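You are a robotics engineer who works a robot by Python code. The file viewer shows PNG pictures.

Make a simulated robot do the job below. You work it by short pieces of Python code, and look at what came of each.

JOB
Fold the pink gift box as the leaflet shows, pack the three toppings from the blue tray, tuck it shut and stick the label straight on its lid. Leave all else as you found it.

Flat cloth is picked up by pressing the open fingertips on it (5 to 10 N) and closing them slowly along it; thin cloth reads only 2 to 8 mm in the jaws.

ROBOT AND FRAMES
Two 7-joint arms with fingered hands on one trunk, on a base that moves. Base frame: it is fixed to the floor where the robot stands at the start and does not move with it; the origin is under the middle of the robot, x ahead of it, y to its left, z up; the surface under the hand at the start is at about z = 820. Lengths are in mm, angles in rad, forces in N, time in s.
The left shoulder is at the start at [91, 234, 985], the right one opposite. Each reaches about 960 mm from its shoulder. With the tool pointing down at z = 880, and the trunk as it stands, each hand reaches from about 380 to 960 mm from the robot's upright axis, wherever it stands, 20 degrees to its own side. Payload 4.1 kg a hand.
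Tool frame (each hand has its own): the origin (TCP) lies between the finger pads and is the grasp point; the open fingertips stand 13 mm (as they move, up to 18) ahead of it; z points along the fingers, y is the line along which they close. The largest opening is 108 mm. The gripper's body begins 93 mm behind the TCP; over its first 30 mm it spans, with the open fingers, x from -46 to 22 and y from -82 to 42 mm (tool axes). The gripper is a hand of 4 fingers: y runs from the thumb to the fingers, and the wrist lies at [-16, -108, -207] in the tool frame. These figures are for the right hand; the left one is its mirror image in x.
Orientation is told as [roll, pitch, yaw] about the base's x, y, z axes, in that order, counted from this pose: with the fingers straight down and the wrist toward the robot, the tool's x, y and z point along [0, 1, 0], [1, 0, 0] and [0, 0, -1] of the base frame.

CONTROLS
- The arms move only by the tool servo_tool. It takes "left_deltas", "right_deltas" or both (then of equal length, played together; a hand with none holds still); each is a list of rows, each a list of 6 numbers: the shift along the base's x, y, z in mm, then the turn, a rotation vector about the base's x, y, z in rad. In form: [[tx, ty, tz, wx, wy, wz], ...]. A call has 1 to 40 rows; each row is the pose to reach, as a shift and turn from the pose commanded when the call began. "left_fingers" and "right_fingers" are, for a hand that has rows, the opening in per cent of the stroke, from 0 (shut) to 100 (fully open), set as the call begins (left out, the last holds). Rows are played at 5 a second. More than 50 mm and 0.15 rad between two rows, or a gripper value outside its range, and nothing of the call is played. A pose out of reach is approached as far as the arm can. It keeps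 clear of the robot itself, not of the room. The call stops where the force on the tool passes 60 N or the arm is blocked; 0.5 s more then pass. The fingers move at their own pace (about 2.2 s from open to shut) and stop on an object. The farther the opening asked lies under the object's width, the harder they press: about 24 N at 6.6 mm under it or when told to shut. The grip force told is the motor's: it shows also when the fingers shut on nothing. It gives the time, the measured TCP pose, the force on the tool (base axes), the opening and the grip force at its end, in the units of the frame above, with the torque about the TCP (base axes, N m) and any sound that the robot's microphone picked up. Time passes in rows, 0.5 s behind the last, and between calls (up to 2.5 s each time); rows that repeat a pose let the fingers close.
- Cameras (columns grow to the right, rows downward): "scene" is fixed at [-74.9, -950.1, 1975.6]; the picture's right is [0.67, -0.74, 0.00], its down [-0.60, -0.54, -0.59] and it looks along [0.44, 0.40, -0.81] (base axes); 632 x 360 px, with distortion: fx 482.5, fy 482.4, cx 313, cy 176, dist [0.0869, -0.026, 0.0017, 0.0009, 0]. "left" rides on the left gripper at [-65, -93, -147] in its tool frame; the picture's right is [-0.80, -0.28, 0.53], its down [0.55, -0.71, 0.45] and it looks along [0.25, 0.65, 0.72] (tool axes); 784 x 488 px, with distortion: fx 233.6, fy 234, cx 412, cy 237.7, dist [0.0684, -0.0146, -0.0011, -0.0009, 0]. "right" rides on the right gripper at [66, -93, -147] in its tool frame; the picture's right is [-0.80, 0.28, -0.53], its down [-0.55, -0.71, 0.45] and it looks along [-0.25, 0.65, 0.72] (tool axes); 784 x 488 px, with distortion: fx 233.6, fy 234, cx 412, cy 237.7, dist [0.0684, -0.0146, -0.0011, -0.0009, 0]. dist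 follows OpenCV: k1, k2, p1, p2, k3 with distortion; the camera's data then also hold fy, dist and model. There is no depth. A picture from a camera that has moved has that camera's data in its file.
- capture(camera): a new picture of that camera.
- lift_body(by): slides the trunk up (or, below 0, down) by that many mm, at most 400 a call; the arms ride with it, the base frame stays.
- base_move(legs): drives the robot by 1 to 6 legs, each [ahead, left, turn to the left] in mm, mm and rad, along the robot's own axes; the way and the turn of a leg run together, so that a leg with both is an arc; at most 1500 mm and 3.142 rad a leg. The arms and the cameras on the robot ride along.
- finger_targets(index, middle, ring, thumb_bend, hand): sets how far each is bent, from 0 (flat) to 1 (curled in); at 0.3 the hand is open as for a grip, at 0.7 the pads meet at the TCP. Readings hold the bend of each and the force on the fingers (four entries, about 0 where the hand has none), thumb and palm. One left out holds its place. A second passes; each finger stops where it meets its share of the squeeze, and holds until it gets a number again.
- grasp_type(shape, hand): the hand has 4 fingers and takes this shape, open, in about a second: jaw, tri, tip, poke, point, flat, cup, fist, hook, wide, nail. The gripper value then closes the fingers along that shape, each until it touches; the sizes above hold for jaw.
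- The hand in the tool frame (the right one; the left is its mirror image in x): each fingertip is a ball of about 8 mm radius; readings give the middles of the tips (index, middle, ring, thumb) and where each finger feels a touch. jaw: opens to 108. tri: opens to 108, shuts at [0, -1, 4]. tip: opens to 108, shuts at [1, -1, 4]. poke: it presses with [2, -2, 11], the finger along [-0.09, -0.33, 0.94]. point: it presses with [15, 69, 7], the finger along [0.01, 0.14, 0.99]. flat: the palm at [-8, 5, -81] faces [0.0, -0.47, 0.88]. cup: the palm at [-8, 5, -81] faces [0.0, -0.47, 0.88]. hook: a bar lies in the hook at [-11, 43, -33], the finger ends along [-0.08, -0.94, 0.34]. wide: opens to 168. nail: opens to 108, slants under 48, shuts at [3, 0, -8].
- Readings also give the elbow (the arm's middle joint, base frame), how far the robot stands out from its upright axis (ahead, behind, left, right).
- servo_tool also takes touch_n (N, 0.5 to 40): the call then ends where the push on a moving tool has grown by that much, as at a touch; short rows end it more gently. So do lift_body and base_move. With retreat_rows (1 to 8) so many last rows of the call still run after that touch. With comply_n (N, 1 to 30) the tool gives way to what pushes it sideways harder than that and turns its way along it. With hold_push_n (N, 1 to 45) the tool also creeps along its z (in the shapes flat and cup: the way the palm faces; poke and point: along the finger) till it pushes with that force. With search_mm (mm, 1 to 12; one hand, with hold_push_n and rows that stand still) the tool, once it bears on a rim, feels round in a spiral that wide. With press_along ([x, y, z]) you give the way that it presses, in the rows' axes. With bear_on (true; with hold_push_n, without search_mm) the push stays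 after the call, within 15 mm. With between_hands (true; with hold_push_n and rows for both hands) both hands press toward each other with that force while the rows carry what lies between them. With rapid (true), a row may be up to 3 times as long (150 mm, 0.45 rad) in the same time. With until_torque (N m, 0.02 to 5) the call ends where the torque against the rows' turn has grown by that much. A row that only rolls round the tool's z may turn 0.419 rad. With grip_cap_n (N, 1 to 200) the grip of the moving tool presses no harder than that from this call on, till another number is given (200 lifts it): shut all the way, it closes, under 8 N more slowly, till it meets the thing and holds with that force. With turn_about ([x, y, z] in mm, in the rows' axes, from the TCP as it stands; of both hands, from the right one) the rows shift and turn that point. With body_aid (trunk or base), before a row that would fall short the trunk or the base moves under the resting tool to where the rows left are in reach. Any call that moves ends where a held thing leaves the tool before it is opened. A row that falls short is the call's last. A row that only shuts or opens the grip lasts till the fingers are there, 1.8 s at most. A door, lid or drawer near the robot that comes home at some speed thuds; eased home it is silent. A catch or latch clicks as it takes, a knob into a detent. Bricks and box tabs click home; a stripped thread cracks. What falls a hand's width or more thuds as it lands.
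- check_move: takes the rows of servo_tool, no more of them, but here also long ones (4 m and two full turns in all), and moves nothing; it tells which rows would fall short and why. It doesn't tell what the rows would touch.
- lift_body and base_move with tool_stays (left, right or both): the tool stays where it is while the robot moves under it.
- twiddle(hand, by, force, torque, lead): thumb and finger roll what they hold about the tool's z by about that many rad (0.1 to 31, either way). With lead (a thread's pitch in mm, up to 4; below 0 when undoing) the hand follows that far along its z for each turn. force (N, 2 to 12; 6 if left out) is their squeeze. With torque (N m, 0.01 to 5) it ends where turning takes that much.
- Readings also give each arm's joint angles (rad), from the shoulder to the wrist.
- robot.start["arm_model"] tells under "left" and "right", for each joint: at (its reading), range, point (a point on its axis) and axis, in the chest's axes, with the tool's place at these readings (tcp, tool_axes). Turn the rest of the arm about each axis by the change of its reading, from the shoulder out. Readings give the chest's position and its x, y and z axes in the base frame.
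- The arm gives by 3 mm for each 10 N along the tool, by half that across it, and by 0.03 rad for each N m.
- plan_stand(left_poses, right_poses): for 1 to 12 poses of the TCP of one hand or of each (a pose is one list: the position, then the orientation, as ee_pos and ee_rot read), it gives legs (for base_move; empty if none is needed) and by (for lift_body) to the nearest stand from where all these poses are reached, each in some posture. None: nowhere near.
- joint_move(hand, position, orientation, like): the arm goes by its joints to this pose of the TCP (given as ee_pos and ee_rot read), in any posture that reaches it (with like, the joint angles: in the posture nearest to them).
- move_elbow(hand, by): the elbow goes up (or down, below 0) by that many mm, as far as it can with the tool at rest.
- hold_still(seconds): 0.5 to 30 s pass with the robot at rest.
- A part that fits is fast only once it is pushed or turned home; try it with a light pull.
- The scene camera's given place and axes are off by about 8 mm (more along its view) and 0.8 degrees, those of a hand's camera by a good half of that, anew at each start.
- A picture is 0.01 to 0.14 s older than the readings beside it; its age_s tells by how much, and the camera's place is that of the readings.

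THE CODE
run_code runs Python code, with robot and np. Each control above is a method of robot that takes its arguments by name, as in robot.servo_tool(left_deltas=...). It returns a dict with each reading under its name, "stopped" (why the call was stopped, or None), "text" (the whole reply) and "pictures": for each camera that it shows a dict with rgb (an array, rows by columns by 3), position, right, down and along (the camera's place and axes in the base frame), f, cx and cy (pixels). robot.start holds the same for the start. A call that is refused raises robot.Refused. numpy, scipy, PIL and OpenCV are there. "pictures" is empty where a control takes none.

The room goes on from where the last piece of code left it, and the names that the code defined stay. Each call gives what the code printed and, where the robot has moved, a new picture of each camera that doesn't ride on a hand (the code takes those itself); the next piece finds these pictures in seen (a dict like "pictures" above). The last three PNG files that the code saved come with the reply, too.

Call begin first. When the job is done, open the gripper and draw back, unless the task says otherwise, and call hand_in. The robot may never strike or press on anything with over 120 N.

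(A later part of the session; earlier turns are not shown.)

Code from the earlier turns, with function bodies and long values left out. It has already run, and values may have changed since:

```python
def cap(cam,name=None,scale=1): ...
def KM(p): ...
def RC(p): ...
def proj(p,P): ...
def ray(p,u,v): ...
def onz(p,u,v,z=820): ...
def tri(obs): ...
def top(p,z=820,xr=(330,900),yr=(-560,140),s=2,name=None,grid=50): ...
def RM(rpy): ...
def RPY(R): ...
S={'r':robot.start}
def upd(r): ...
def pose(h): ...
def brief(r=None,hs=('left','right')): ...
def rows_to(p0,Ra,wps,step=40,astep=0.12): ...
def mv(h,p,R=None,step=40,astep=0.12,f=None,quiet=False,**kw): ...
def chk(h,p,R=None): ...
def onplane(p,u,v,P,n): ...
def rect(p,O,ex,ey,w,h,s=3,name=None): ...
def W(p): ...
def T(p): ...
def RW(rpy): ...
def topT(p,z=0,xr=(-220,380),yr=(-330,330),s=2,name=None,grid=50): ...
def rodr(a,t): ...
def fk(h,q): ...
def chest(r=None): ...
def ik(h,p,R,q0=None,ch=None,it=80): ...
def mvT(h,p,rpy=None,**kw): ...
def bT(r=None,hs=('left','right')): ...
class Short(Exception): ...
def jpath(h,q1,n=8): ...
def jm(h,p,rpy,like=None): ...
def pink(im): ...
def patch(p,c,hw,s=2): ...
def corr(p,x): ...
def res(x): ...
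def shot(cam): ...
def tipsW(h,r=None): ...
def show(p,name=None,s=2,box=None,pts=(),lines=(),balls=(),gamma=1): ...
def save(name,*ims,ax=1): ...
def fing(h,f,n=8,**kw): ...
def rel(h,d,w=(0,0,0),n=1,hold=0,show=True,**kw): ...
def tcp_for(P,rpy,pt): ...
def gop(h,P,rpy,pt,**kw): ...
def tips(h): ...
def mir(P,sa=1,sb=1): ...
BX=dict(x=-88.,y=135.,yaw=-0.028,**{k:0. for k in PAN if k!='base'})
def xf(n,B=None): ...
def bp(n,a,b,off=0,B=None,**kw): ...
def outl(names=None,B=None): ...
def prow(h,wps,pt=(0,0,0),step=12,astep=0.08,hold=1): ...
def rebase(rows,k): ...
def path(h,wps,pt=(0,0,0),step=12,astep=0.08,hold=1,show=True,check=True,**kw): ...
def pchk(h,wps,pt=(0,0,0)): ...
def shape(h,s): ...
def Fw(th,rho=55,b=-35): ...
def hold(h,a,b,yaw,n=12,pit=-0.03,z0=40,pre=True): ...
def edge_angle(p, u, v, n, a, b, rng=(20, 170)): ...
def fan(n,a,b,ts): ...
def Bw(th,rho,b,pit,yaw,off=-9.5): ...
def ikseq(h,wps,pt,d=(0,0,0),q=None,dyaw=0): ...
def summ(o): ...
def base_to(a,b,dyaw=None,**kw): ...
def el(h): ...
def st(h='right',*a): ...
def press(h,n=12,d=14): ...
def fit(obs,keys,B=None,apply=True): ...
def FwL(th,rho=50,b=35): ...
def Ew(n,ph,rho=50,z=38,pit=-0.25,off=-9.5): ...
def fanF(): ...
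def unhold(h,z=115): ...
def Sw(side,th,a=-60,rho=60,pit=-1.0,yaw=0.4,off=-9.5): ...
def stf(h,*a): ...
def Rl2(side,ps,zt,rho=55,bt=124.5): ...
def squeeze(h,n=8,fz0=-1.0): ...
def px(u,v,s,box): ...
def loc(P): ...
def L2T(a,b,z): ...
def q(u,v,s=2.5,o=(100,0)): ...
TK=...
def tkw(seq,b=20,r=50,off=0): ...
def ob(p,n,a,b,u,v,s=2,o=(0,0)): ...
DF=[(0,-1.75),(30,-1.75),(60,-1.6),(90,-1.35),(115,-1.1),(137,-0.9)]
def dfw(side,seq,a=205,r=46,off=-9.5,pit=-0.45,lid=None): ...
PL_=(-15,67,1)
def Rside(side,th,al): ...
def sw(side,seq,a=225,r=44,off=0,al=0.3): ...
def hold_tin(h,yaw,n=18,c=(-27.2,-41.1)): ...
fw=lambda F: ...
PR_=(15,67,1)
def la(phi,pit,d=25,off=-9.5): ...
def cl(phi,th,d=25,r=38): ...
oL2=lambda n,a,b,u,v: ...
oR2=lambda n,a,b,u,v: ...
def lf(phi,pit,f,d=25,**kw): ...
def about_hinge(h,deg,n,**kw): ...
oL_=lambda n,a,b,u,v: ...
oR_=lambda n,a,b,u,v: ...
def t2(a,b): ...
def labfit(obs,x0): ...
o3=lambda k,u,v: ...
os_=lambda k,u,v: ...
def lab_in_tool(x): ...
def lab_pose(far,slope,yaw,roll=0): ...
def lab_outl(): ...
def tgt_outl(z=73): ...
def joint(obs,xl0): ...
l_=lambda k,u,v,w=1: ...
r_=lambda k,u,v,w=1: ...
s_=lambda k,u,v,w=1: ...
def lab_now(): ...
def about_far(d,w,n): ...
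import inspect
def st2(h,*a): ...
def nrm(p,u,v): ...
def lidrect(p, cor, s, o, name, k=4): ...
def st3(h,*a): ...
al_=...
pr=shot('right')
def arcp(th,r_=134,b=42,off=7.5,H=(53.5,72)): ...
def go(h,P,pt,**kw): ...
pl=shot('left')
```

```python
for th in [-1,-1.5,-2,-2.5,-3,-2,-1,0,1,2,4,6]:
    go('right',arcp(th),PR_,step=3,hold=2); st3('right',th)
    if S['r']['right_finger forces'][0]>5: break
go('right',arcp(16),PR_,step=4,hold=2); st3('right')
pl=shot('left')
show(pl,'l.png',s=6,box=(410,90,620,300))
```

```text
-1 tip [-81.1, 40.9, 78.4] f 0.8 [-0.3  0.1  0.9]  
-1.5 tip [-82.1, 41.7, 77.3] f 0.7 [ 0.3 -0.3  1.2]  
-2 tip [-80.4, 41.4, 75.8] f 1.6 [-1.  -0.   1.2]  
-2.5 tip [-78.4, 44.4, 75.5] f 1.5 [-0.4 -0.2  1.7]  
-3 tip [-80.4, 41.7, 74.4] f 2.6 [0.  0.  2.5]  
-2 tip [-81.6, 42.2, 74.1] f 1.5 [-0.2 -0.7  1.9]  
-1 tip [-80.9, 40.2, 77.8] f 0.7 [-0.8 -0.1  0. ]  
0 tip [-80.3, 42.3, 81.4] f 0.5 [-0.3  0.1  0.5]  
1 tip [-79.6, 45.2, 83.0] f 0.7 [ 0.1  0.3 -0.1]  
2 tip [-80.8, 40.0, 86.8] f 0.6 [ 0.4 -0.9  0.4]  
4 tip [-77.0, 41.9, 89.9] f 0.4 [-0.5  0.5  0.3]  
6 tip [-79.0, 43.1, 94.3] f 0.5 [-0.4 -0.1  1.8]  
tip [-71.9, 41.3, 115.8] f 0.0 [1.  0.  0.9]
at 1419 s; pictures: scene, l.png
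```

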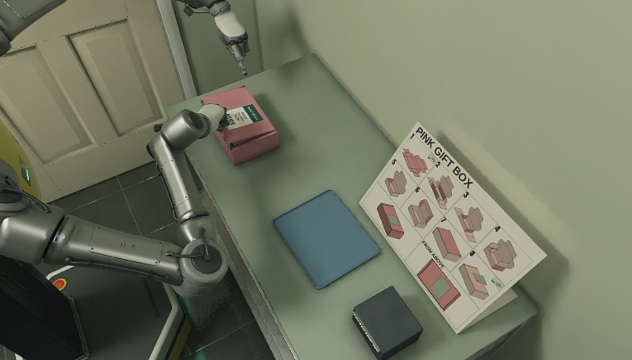

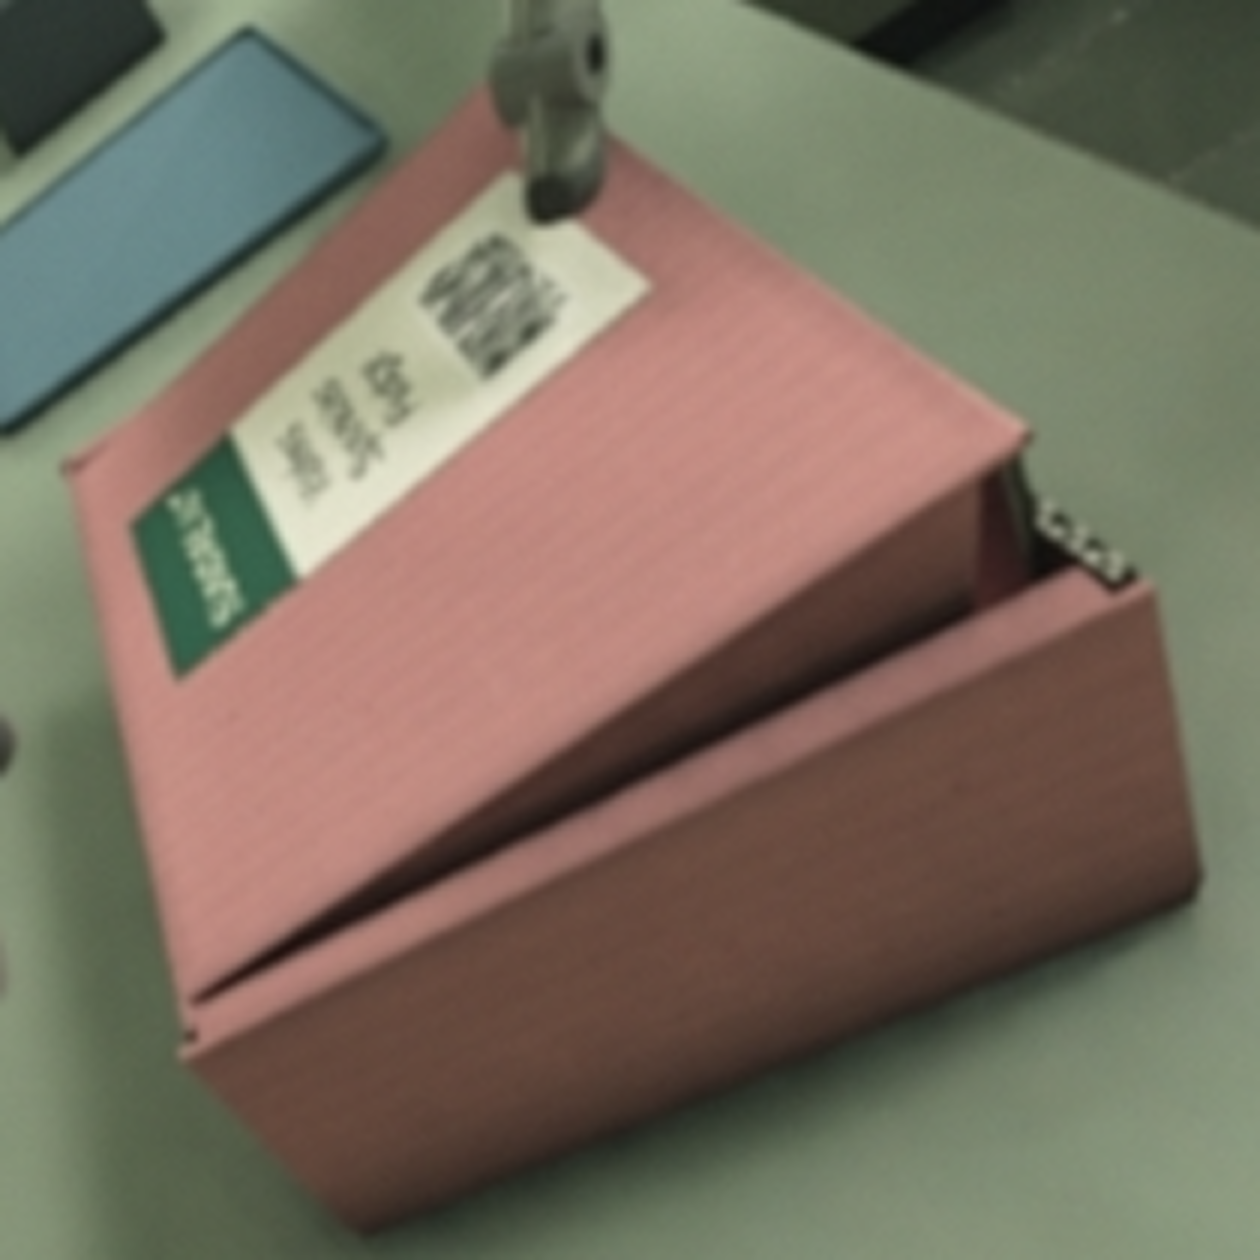

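```python
def setback(b=42,z=60,f=0.3):
    path('left',[((76,b,135),[0,-0.2,-1.45]),((69,b,z),None)],pt=PL_,step=12,show=False)
    for i in range(14):
        r=rel('left',(-1,0,0),n=1,hold=1,show=False)
        if r['left_finger forces'][0]>f: break
    st3('left')
path('right',[((-118,20,120),[0,-0.6,0.4]),((-116,20,62),None),((-110,20,62),None)],pt=PR_,step=10)
setback(20)
pA=shot('left');qA=shot('right')
for i in range(14):
    r=rel('right',(1,0,0),n=1,hold=2,show=False); st3('right',r['left_finger forces'][0],tips('left')[0].round(1))
    if r['right_finger forces'][0]>4.0: break
pB=shot('left');qB=shot('right')
save('l.png',show(pA,s=4,box=(600,100,784,330)),show(pB,s=4,box=(600,100,784,330)))
save('r.png',show(pA,s=6,box=(390,250,490,380)),show(pB,s=6,box=(390,250,490,380)))
```

```text
t 1422.4 right [-155.6  -15.2   26.4] [-0.003, -0.603, 0.406] F [ 0.4  0.6 -0.2] w 0.0 gf 0.1 ff [0.0, 0.0, 0.0, 0.0, 0.1, 0.1] 
tip [61.0, 16.0, 62.3] f 0.5 [-0.3  0.5  0.3]  
0.8 [60.4 17.2 61.9] tip [-109.2, 19.7, 65.6] f 0.0 [-0.9 -0.6  0.1]  
0.7 [60.4 17.3 61.7] tip [-107.6, 19.7, 66.8] f 0.0 [ 0.3 -0.1 -0.1]  
0.5 [60.3 15.9 61.9] tip [-106.7, 19.8, 66.1] f 0.3 [-0.8  0.3 -0.6]  
1.1 [60.4 16.  62.1] tip [-107.2, 18.5, 64.6] f 2.1 [-2.1  0.1  0. ]  
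1.5 [60.6 15.8 62.1] tip [-106.9, 18.3, 64.6] f 2.6 [-2.7 -1.3  0.9]  
2.2 [60.7 15.9 62.3] tip [-106.4, 19.4, 64.7] f 3.3 [-3.3 -0.9  0.3]  
2.8 [60.5 16.7 62.1] tip [-103.1, 20.4, 65.3] f 4.7 [-5.4 -0.5  0.3]
at 1437 s; pictures: scene, l.png, r.png
```

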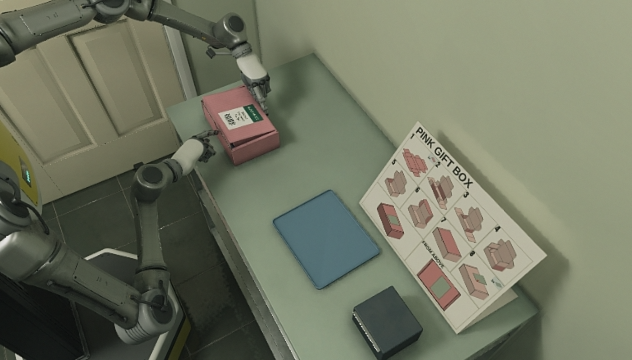

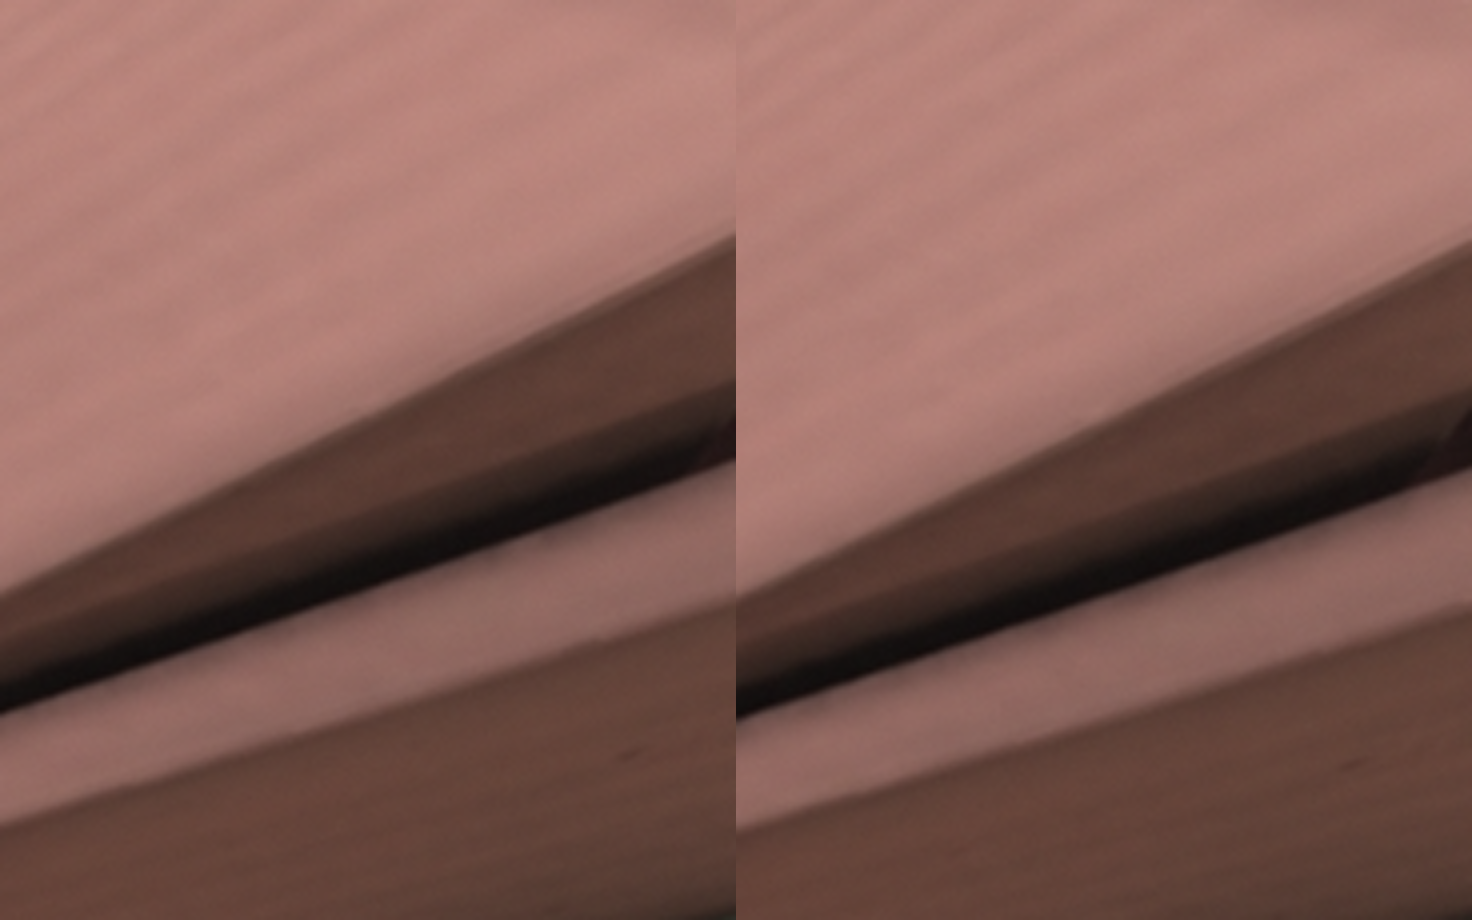

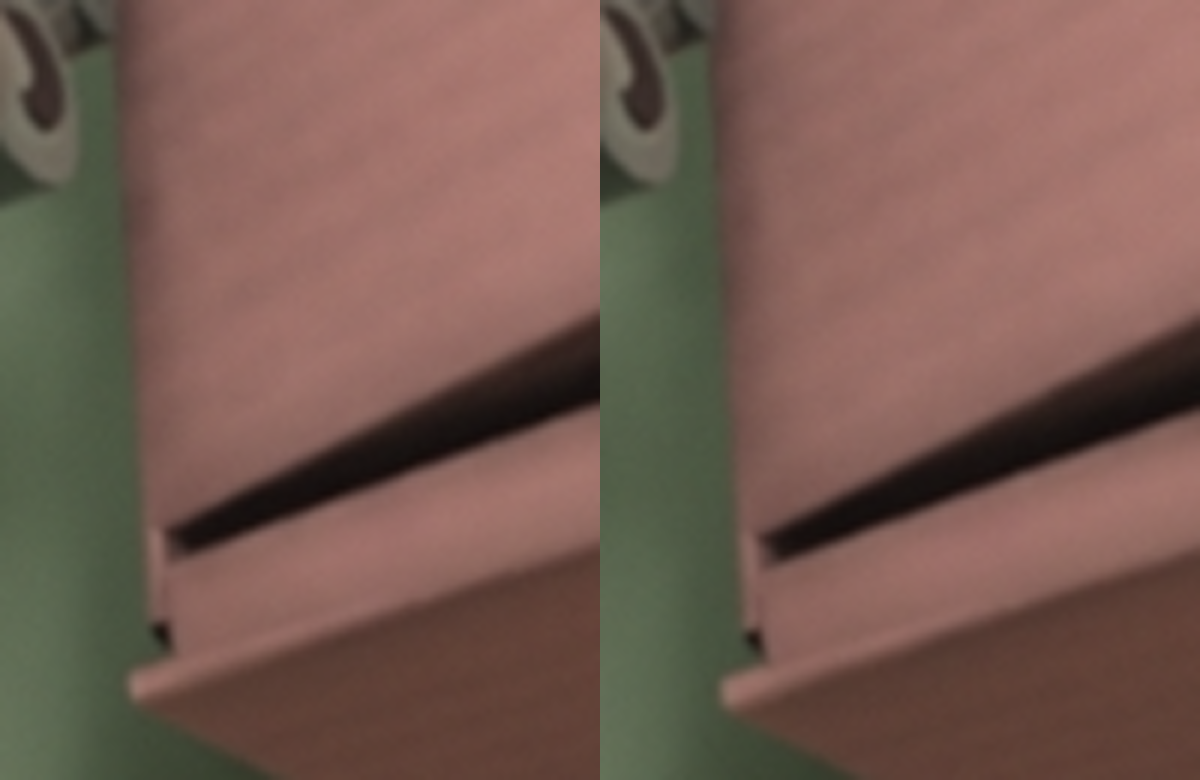

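```python
save('r.png',show(qA,s=3,box=(260,120,520,400)),show(qB,s=3,box=(260,120,520,400)))
r=rel('right',(-12,0,0),n=6,hold=1,show=False); st3('right')
r=rel('left',(10,0,0),n=3,hold=1,show=False)
path('left',[((72,20,135),None),((55,135,135),None)],pt=PL_,show=False)
path('right',[((-118,30,130),None),(arcp(16),[0,-0.2,0.75])],pt=PR_,show=False)
pl=shot('left')
show(pl,'l.png',s=6,box=(410,90,620,300))
```

```text
tip [-113.5, 19.0, 65.3] f 0.1 [ 0.2 -0.7 -0.7]
at 1447 s; pictures: scene, r.png, l.png
```

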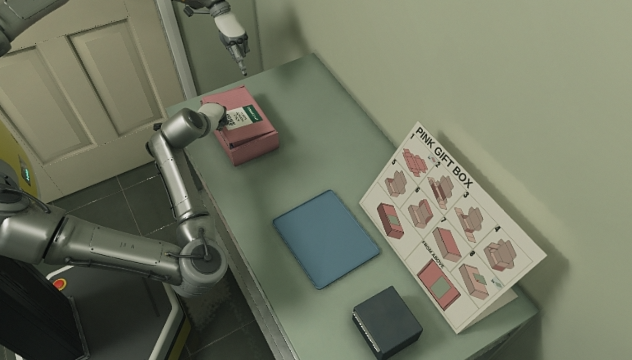

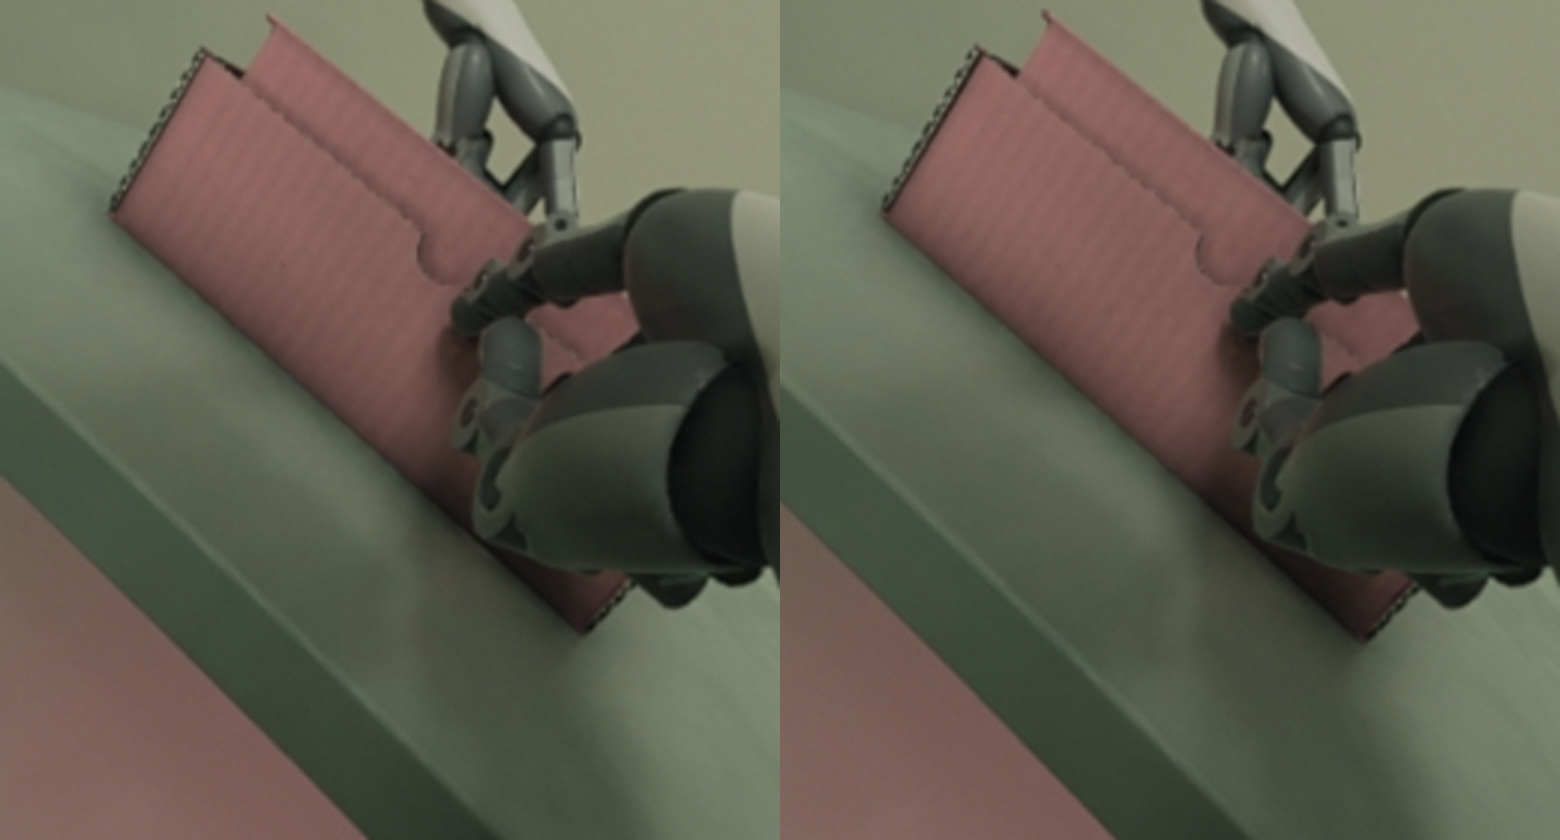

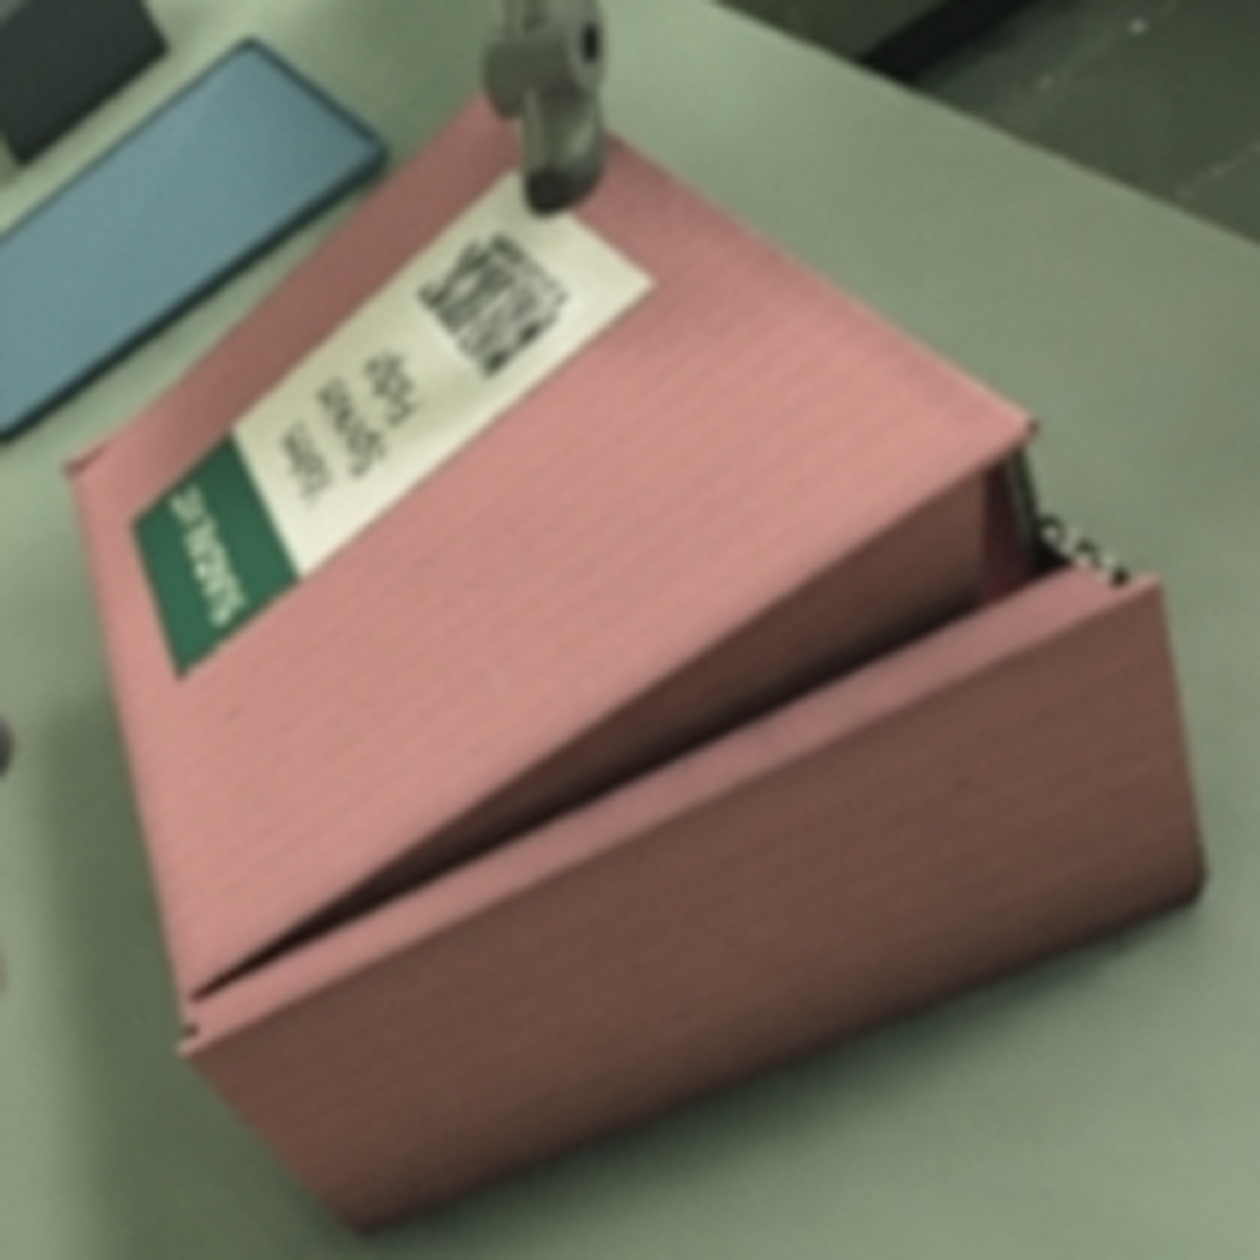

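```python
for th in [9,7,5,4,3,2,1.5,1,0.5,0,-0.5,-1,-1.5]:
    go('right',arcp(th),PR_,step=3,hold=2); st3('right',th)
    if S['r']['right_finger forces'][0]>6: break
pl=shot('left')
show(pl,'l.png',s=6,box=(410,90,620,300))
```

```text
9 tip [-75.5, 42.4, 101.3] f 0.8 [-0.7 -0.2  0. ]  
7 tip [-78.8, 42.3, 98.6] f 1.4 [1.3 0.1 1.2]  
5 tip [-78.9, 40.3, 90.1] f 2.2 [-1.  -0.5  2.2]  
4 tip [-78.4, 40.2, 90.4] f 2.0 [-1.  -0.6  1.3]  
3 tip [-79.3, 43.3, 87.8] f 2.2 [-0.1 -0.8  2.6]  
2 tip [-78.5, 44.1, 85.0] f 2.6 [0.2 0.3 3.7]  
1.5 tip [-79.5, 42.1, 86.3] f 1.9 [ 1.1 -0.7  1.7]  
1 tip [-79.7, 41.8, 81.5] f 2.4 [0.1 0.1 2. ]  
0.5 tip [-81.2, 42.1, 82.0] f 2.5 [0.4 0.2 2.9]  
0 tip [-80.8, 42.3, 80.8] f 1.7 [0.7 0.3 1.7]  
-0.5 tip [-82.1, 40.5, 74.8] f 0.9 [0.2 0.1 2.1]  
-1 tip [-80.6, 41.7, 79.1] f 0.8 [-0.5 -0.9  0.8]  
-1.5 tip [-79.6, 42.3, 77.0] f 0.6 [-0.4 -0.6  1.1]
at 1460 s; pictures: scene, l.png
```

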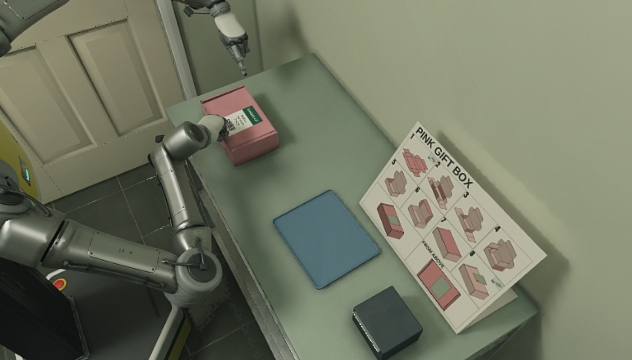

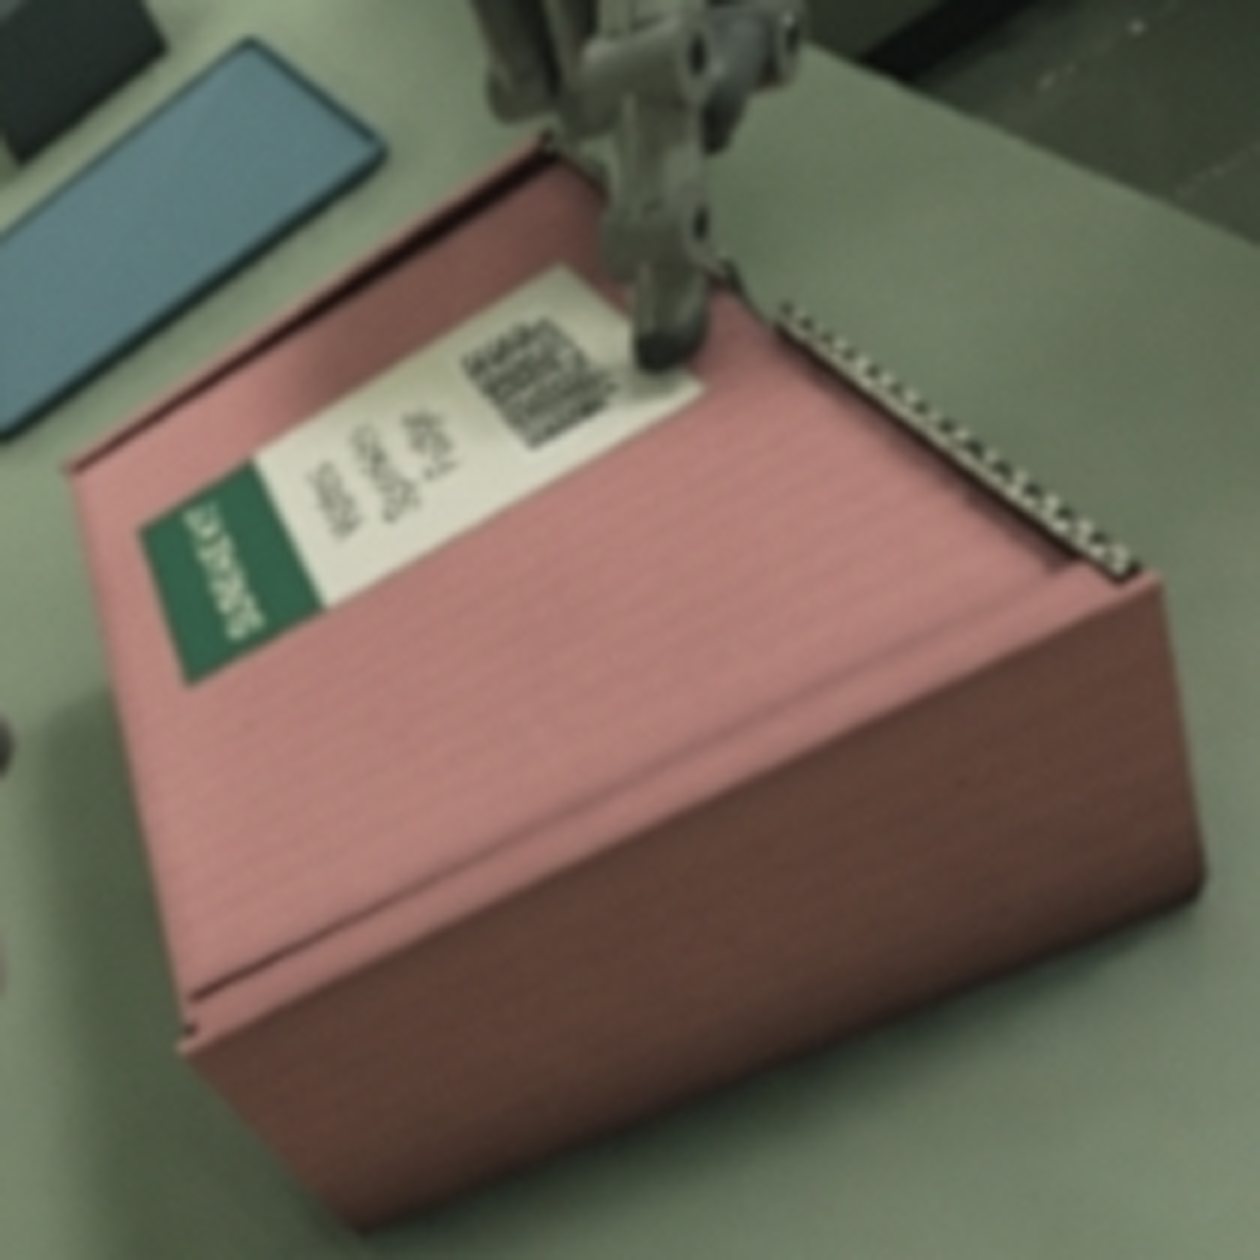

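```python
for th in [-1,-0.5,0,0.5,1,2,4]:
    go('right',arcp(th),PR_,step=3,hold=2); st3('right',th)
go('right',arcp(14),PR_,step=6,hold=2); st3('right')
pl=shot('left')
upd(robot.hold_still(seconds=20))
pl2=shot('left')
save('l.png',show(pl,s=5,box=(480,100,620,260)),show(pl2,s=5,box=(480,100,620,260)))
```

```text
-1 tip [-80.5, 43.4, 78.5] f 0.7 [0.4 0.  0.6]  
-0.5 tip [-78.6, 39.6, 78.6] f 0.1 [-0.5  0.4 -0.5]  
0 tip [-80.4, 41.3, 80.3] f 0.0 [-0.6  0.2 -0.1]  
0.5 tip [-78.2, 40.9, 82.3] f 0.0 [-0.1 -0.   0.8]  
1 tip [-78.2, 41.9, 82.0] f 0.0 [ 0.3 -0.5  0. ]  
2 tip [-80.2, 42.4, 85.3] f 0.0 [-0.2  0.   0.6]  
4 tip [-78.8, 43.1, 89.6] f 0.1 [0.4 0.3 0.6]  
tip [-76.0, 43.6, 112.8] f 0.0 [ 0.  -0.4  0.7]
at 1487 s; pictures: scene, l.png
```

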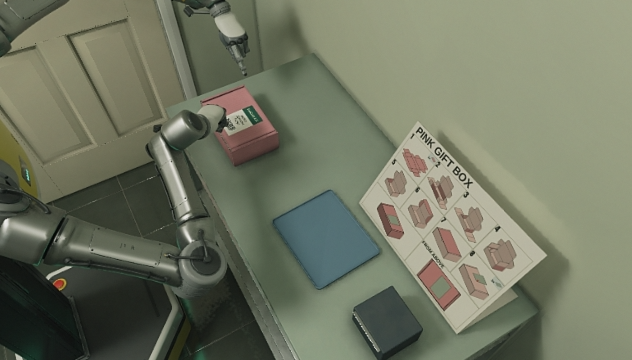

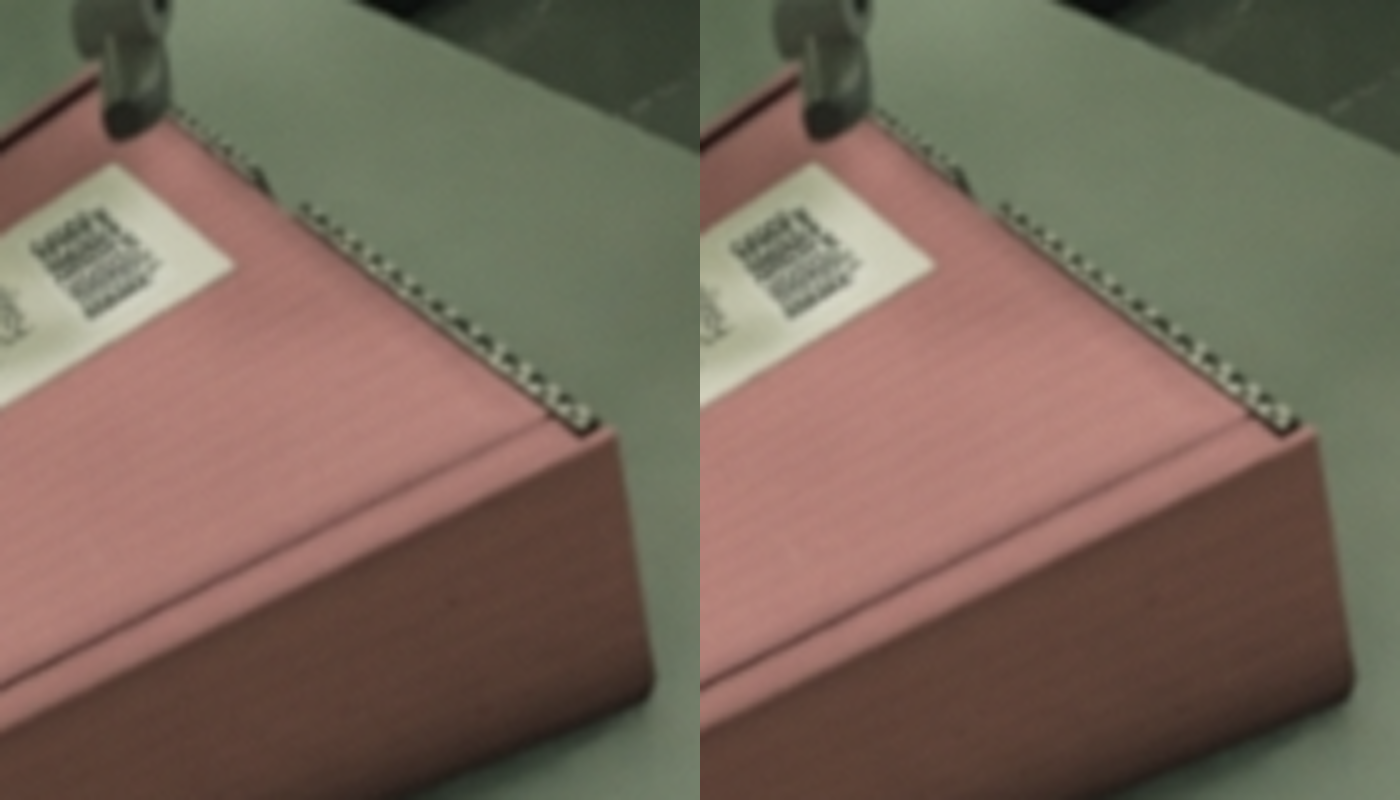

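```python
def presspt(a,b,F=5.5):
    go('right',(a,b,88),PR_,step=12,hold=0)
    go('right',(a,b,80),PR_,step=4,hold=1)
    for i in range(12):
        f=S['r']['right_finger forces'][0]
        if f>=F: break
        rel('right',(0,0,-float(np.clip((F+0.7-f)/1.3,0.8,2.2))),n=1,hold=1,show=False)
    upd(robot.hold_still(seconds=0.8)); st3('right',(a,b))
    z=tips('right')[0][2]
    for k in range(3):
        r=rel('right',(0,0,4.5),n=2,hold=0,show=False)
for a_,b_ in [(-21,22),(3,22),(26,22),(26,-6),(26,50),(3,50),(3,-6),(-21,-6),(-21,50)]:
    presspt(a_,b_)
go('right',(-50,22,110),PR_)
pl=shot('left')
show(pl,'l.png',s=6,box=(410,90,620,300))
```

```text
(-21, 22) tip [-18.8, 22.8, 77.5] f 6.5 [-0.1 -1.8  6.6]  
(3, 22) tip [2.8, 23.0, 77.0] f 6.1 [-0.  -1.2  5.9]  
(26, 22) tip [25.7, 24.4, 78.0] f 6.3 [1.1 1.1 6. ]  
(26, -6) tip [25.0, -5.6, 78.7] f 6.4 [-0.1 -0.4  7. ]  
(26, 50) tip [25.4, 51.1, 78.8] f 5.7 [-2.2 -0.4  5. ]  
(3, 50) tip [3.1, 50.9, 77.6] f 7.1 [-0.5 -1.1  7.4]  
(3, -6) tip [3.4, -6.7, 78.7] f 5.8 [0.4 1.3 5.6]  
(-21, -6) tip [-21.5, -4.4, 76.5] f 6.3 [-0.3 -0.6  6. ]  
(-21, 50) tip [-20.2, 49.6, 77.0] f 5.7 [ 0.3 -1.2  5.5]
at 1563 s; pictures: scene, l.png
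```

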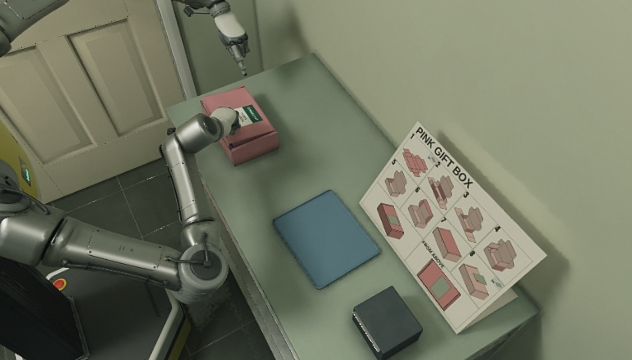

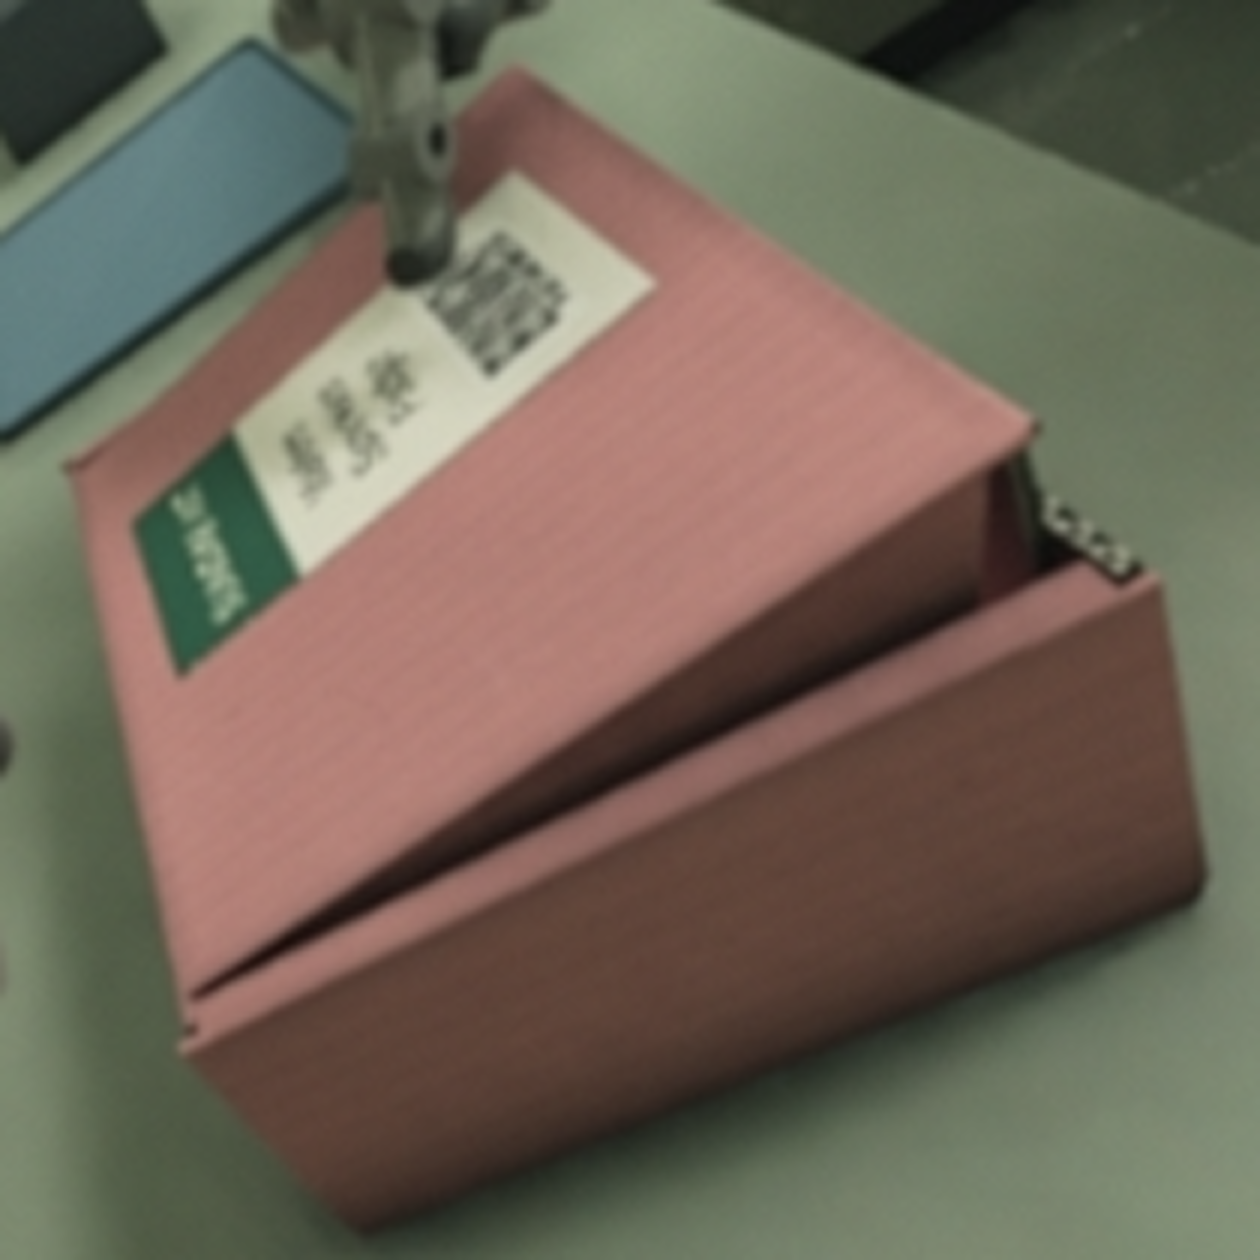

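```python
for a_,b_ in [(-45,50),(-45,22),(-45,-6),(-69,-6),(-69,22),(-69,50)]:
    go('right',(a_+2,b_,104),PR_,step=10,hold=0)
    presspt(a_,b_,F=5.0)
    rel('right',(2,0,18),n=3,show=False)
go('right',(-60,22,120),PR_)
pl=shot('left')
show(pl,'l.png',s=6,box=(410,90,620,300))
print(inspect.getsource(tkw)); print(TK); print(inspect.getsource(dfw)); print(DF); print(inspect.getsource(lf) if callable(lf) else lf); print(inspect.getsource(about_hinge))
```

```text
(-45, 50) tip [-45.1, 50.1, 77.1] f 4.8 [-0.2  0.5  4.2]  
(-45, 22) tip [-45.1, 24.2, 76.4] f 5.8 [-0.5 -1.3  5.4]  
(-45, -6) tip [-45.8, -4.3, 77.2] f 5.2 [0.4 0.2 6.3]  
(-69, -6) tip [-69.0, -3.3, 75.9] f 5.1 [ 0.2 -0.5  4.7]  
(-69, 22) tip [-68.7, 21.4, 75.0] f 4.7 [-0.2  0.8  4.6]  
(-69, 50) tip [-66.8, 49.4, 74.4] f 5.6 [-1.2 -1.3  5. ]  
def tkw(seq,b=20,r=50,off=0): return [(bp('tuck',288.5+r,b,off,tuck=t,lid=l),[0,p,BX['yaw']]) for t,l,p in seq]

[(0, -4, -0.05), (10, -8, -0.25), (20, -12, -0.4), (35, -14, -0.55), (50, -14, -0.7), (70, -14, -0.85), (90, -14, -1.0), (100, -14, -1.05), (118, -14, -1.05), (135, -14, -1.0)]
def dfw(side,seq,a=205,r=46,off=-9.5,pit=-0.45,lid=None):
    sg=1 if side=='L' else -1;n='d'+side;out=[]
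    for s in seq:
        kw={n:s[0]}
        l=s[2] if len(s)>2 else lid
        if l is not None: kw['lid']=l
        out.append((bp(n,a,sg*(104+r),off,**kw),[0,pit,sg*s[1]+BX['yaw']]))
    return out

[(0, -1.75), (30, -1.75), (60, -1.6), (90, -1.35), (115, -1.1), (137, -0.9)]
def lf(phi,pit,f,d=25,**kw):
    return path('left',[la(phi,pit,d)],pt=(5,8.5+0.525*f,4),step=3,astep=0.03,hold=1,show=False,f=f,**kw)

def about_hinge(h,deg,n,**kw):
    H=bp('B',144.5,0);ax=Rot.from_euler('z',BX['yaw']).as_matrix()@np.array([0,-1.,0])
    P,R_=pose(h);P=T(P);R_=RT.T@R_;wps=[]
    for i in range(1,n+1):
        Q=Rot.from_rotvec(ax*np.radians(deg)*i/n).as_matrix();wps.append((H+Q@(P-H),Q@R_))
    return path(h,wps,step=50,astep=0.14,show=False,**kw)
at 1627 s; pictures: scene, l.png
```

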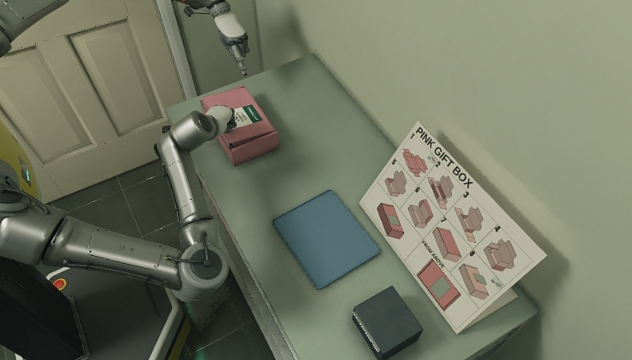

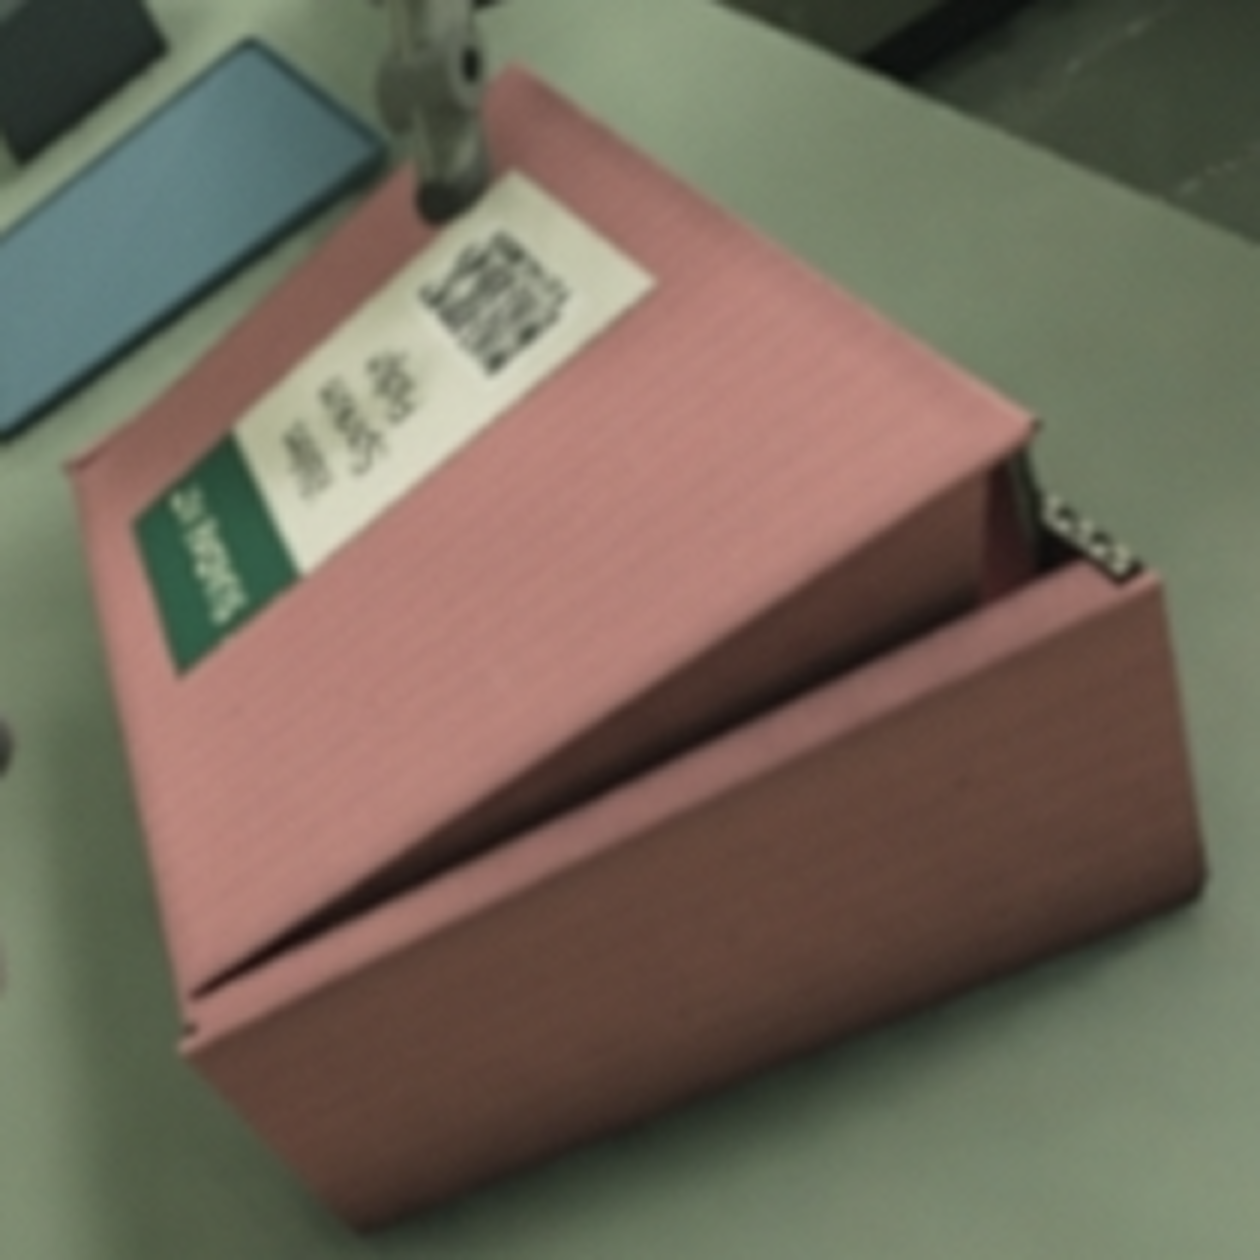

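```python
BX['x']=-22.5
path('right',[((-115,42,125),None),((-118,42,105),[0,-0.6,0.4]),((-112,42,84),None),((-106,42,84),None)],pt=PR_,step=10,show=False)
setback(44)
for i in range(14):
    r=rel('right',(1,0,0),n=1,hold=2,show=False)
    if r['right_finger forces'][0]>2.0: break
st3('right')
al_=np.arctan2(84-72,153.5)
def liftstep(n,Ft=2.5,dd=1.9):
    global al_
    for i in range(n):
        d=np.radians(dd); m=al_+d/2
        tang=np.array([np.sin(m),0,np.cos(m)])*154*d; rad=np.array([np.cos(m),0,-np.sin(m)])
        fe=np.clip((Ft-S['r']['right_finger forces'][0])*0.5,-0.9,0.9)
        r=rel('right',tang+rad*fe,n=2,hold=2,show=False); al_+=d; st3('right',round(np.degrees(al_),1),r['left_finger forces'][0])
liftstep(11)
pl=shot('left'); pr=shot('right')
show(pl,'l.png',s=3,box=(400,0,784,370)); show(pr,'r.png',s=4,box=(280,150,520,440))
```

```text
tip [56.5, 43.2, 61.2] f 1.0 [1.6 1.  0.1]  
tip [-105.1, 41.3, 86.8] f 3.2 [-3.5 -0.7  0.4]  
6.4 1.7 tip [-103.9, 40.9, 91.8] f 2.5 [-1.4  0.2 -0.2]  
8.3 1.7 tip [-105.3, 41.0, 96.3] f 2.1 [-2.3  0.8 -0.1]  
10.2 1.4 tip [-103.5, 41.5, 101.9] f 1.7 [-1.9 -0.1 -0.5]  
12.1 1.5 tip [-101.1, 42.0, 105.5] f 2.2 [-2.6  0.6  0.2]  
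14.0 1.3 tip [-102.8, 41.8, 111.2] f 1.8 [-1.8 -0.4 -0.8]  
15.9 1.4 tip [-101.1, 41.2, 115.4] f 1.8 [-1.8 -0.7  0.6]  
17.8 1.3 tip [-99.8, 41.7, 121.5] f 0.8 [-0.4 -0.3  0. ]  
19.7 1.9 tip [-96.3, 40.8, 125.4] f 2.8 [-2.9 -0.6  0.4]  
21.6 1.6 tip [-95.3, 42.7, 129.9] f 2.1 [-2.   0.3  0.4]  
23.5 2.2 tip [-89.4, 39.6, 134.6] f 2.9 [-2.6 -0.7  2.1]  
25.4 1.6 tip [-92.0, 40.5, 136.8] f 1.2 [-1.8  0.9  0.5]
at 1655 s; pictures: scene, l.png, r.png
```

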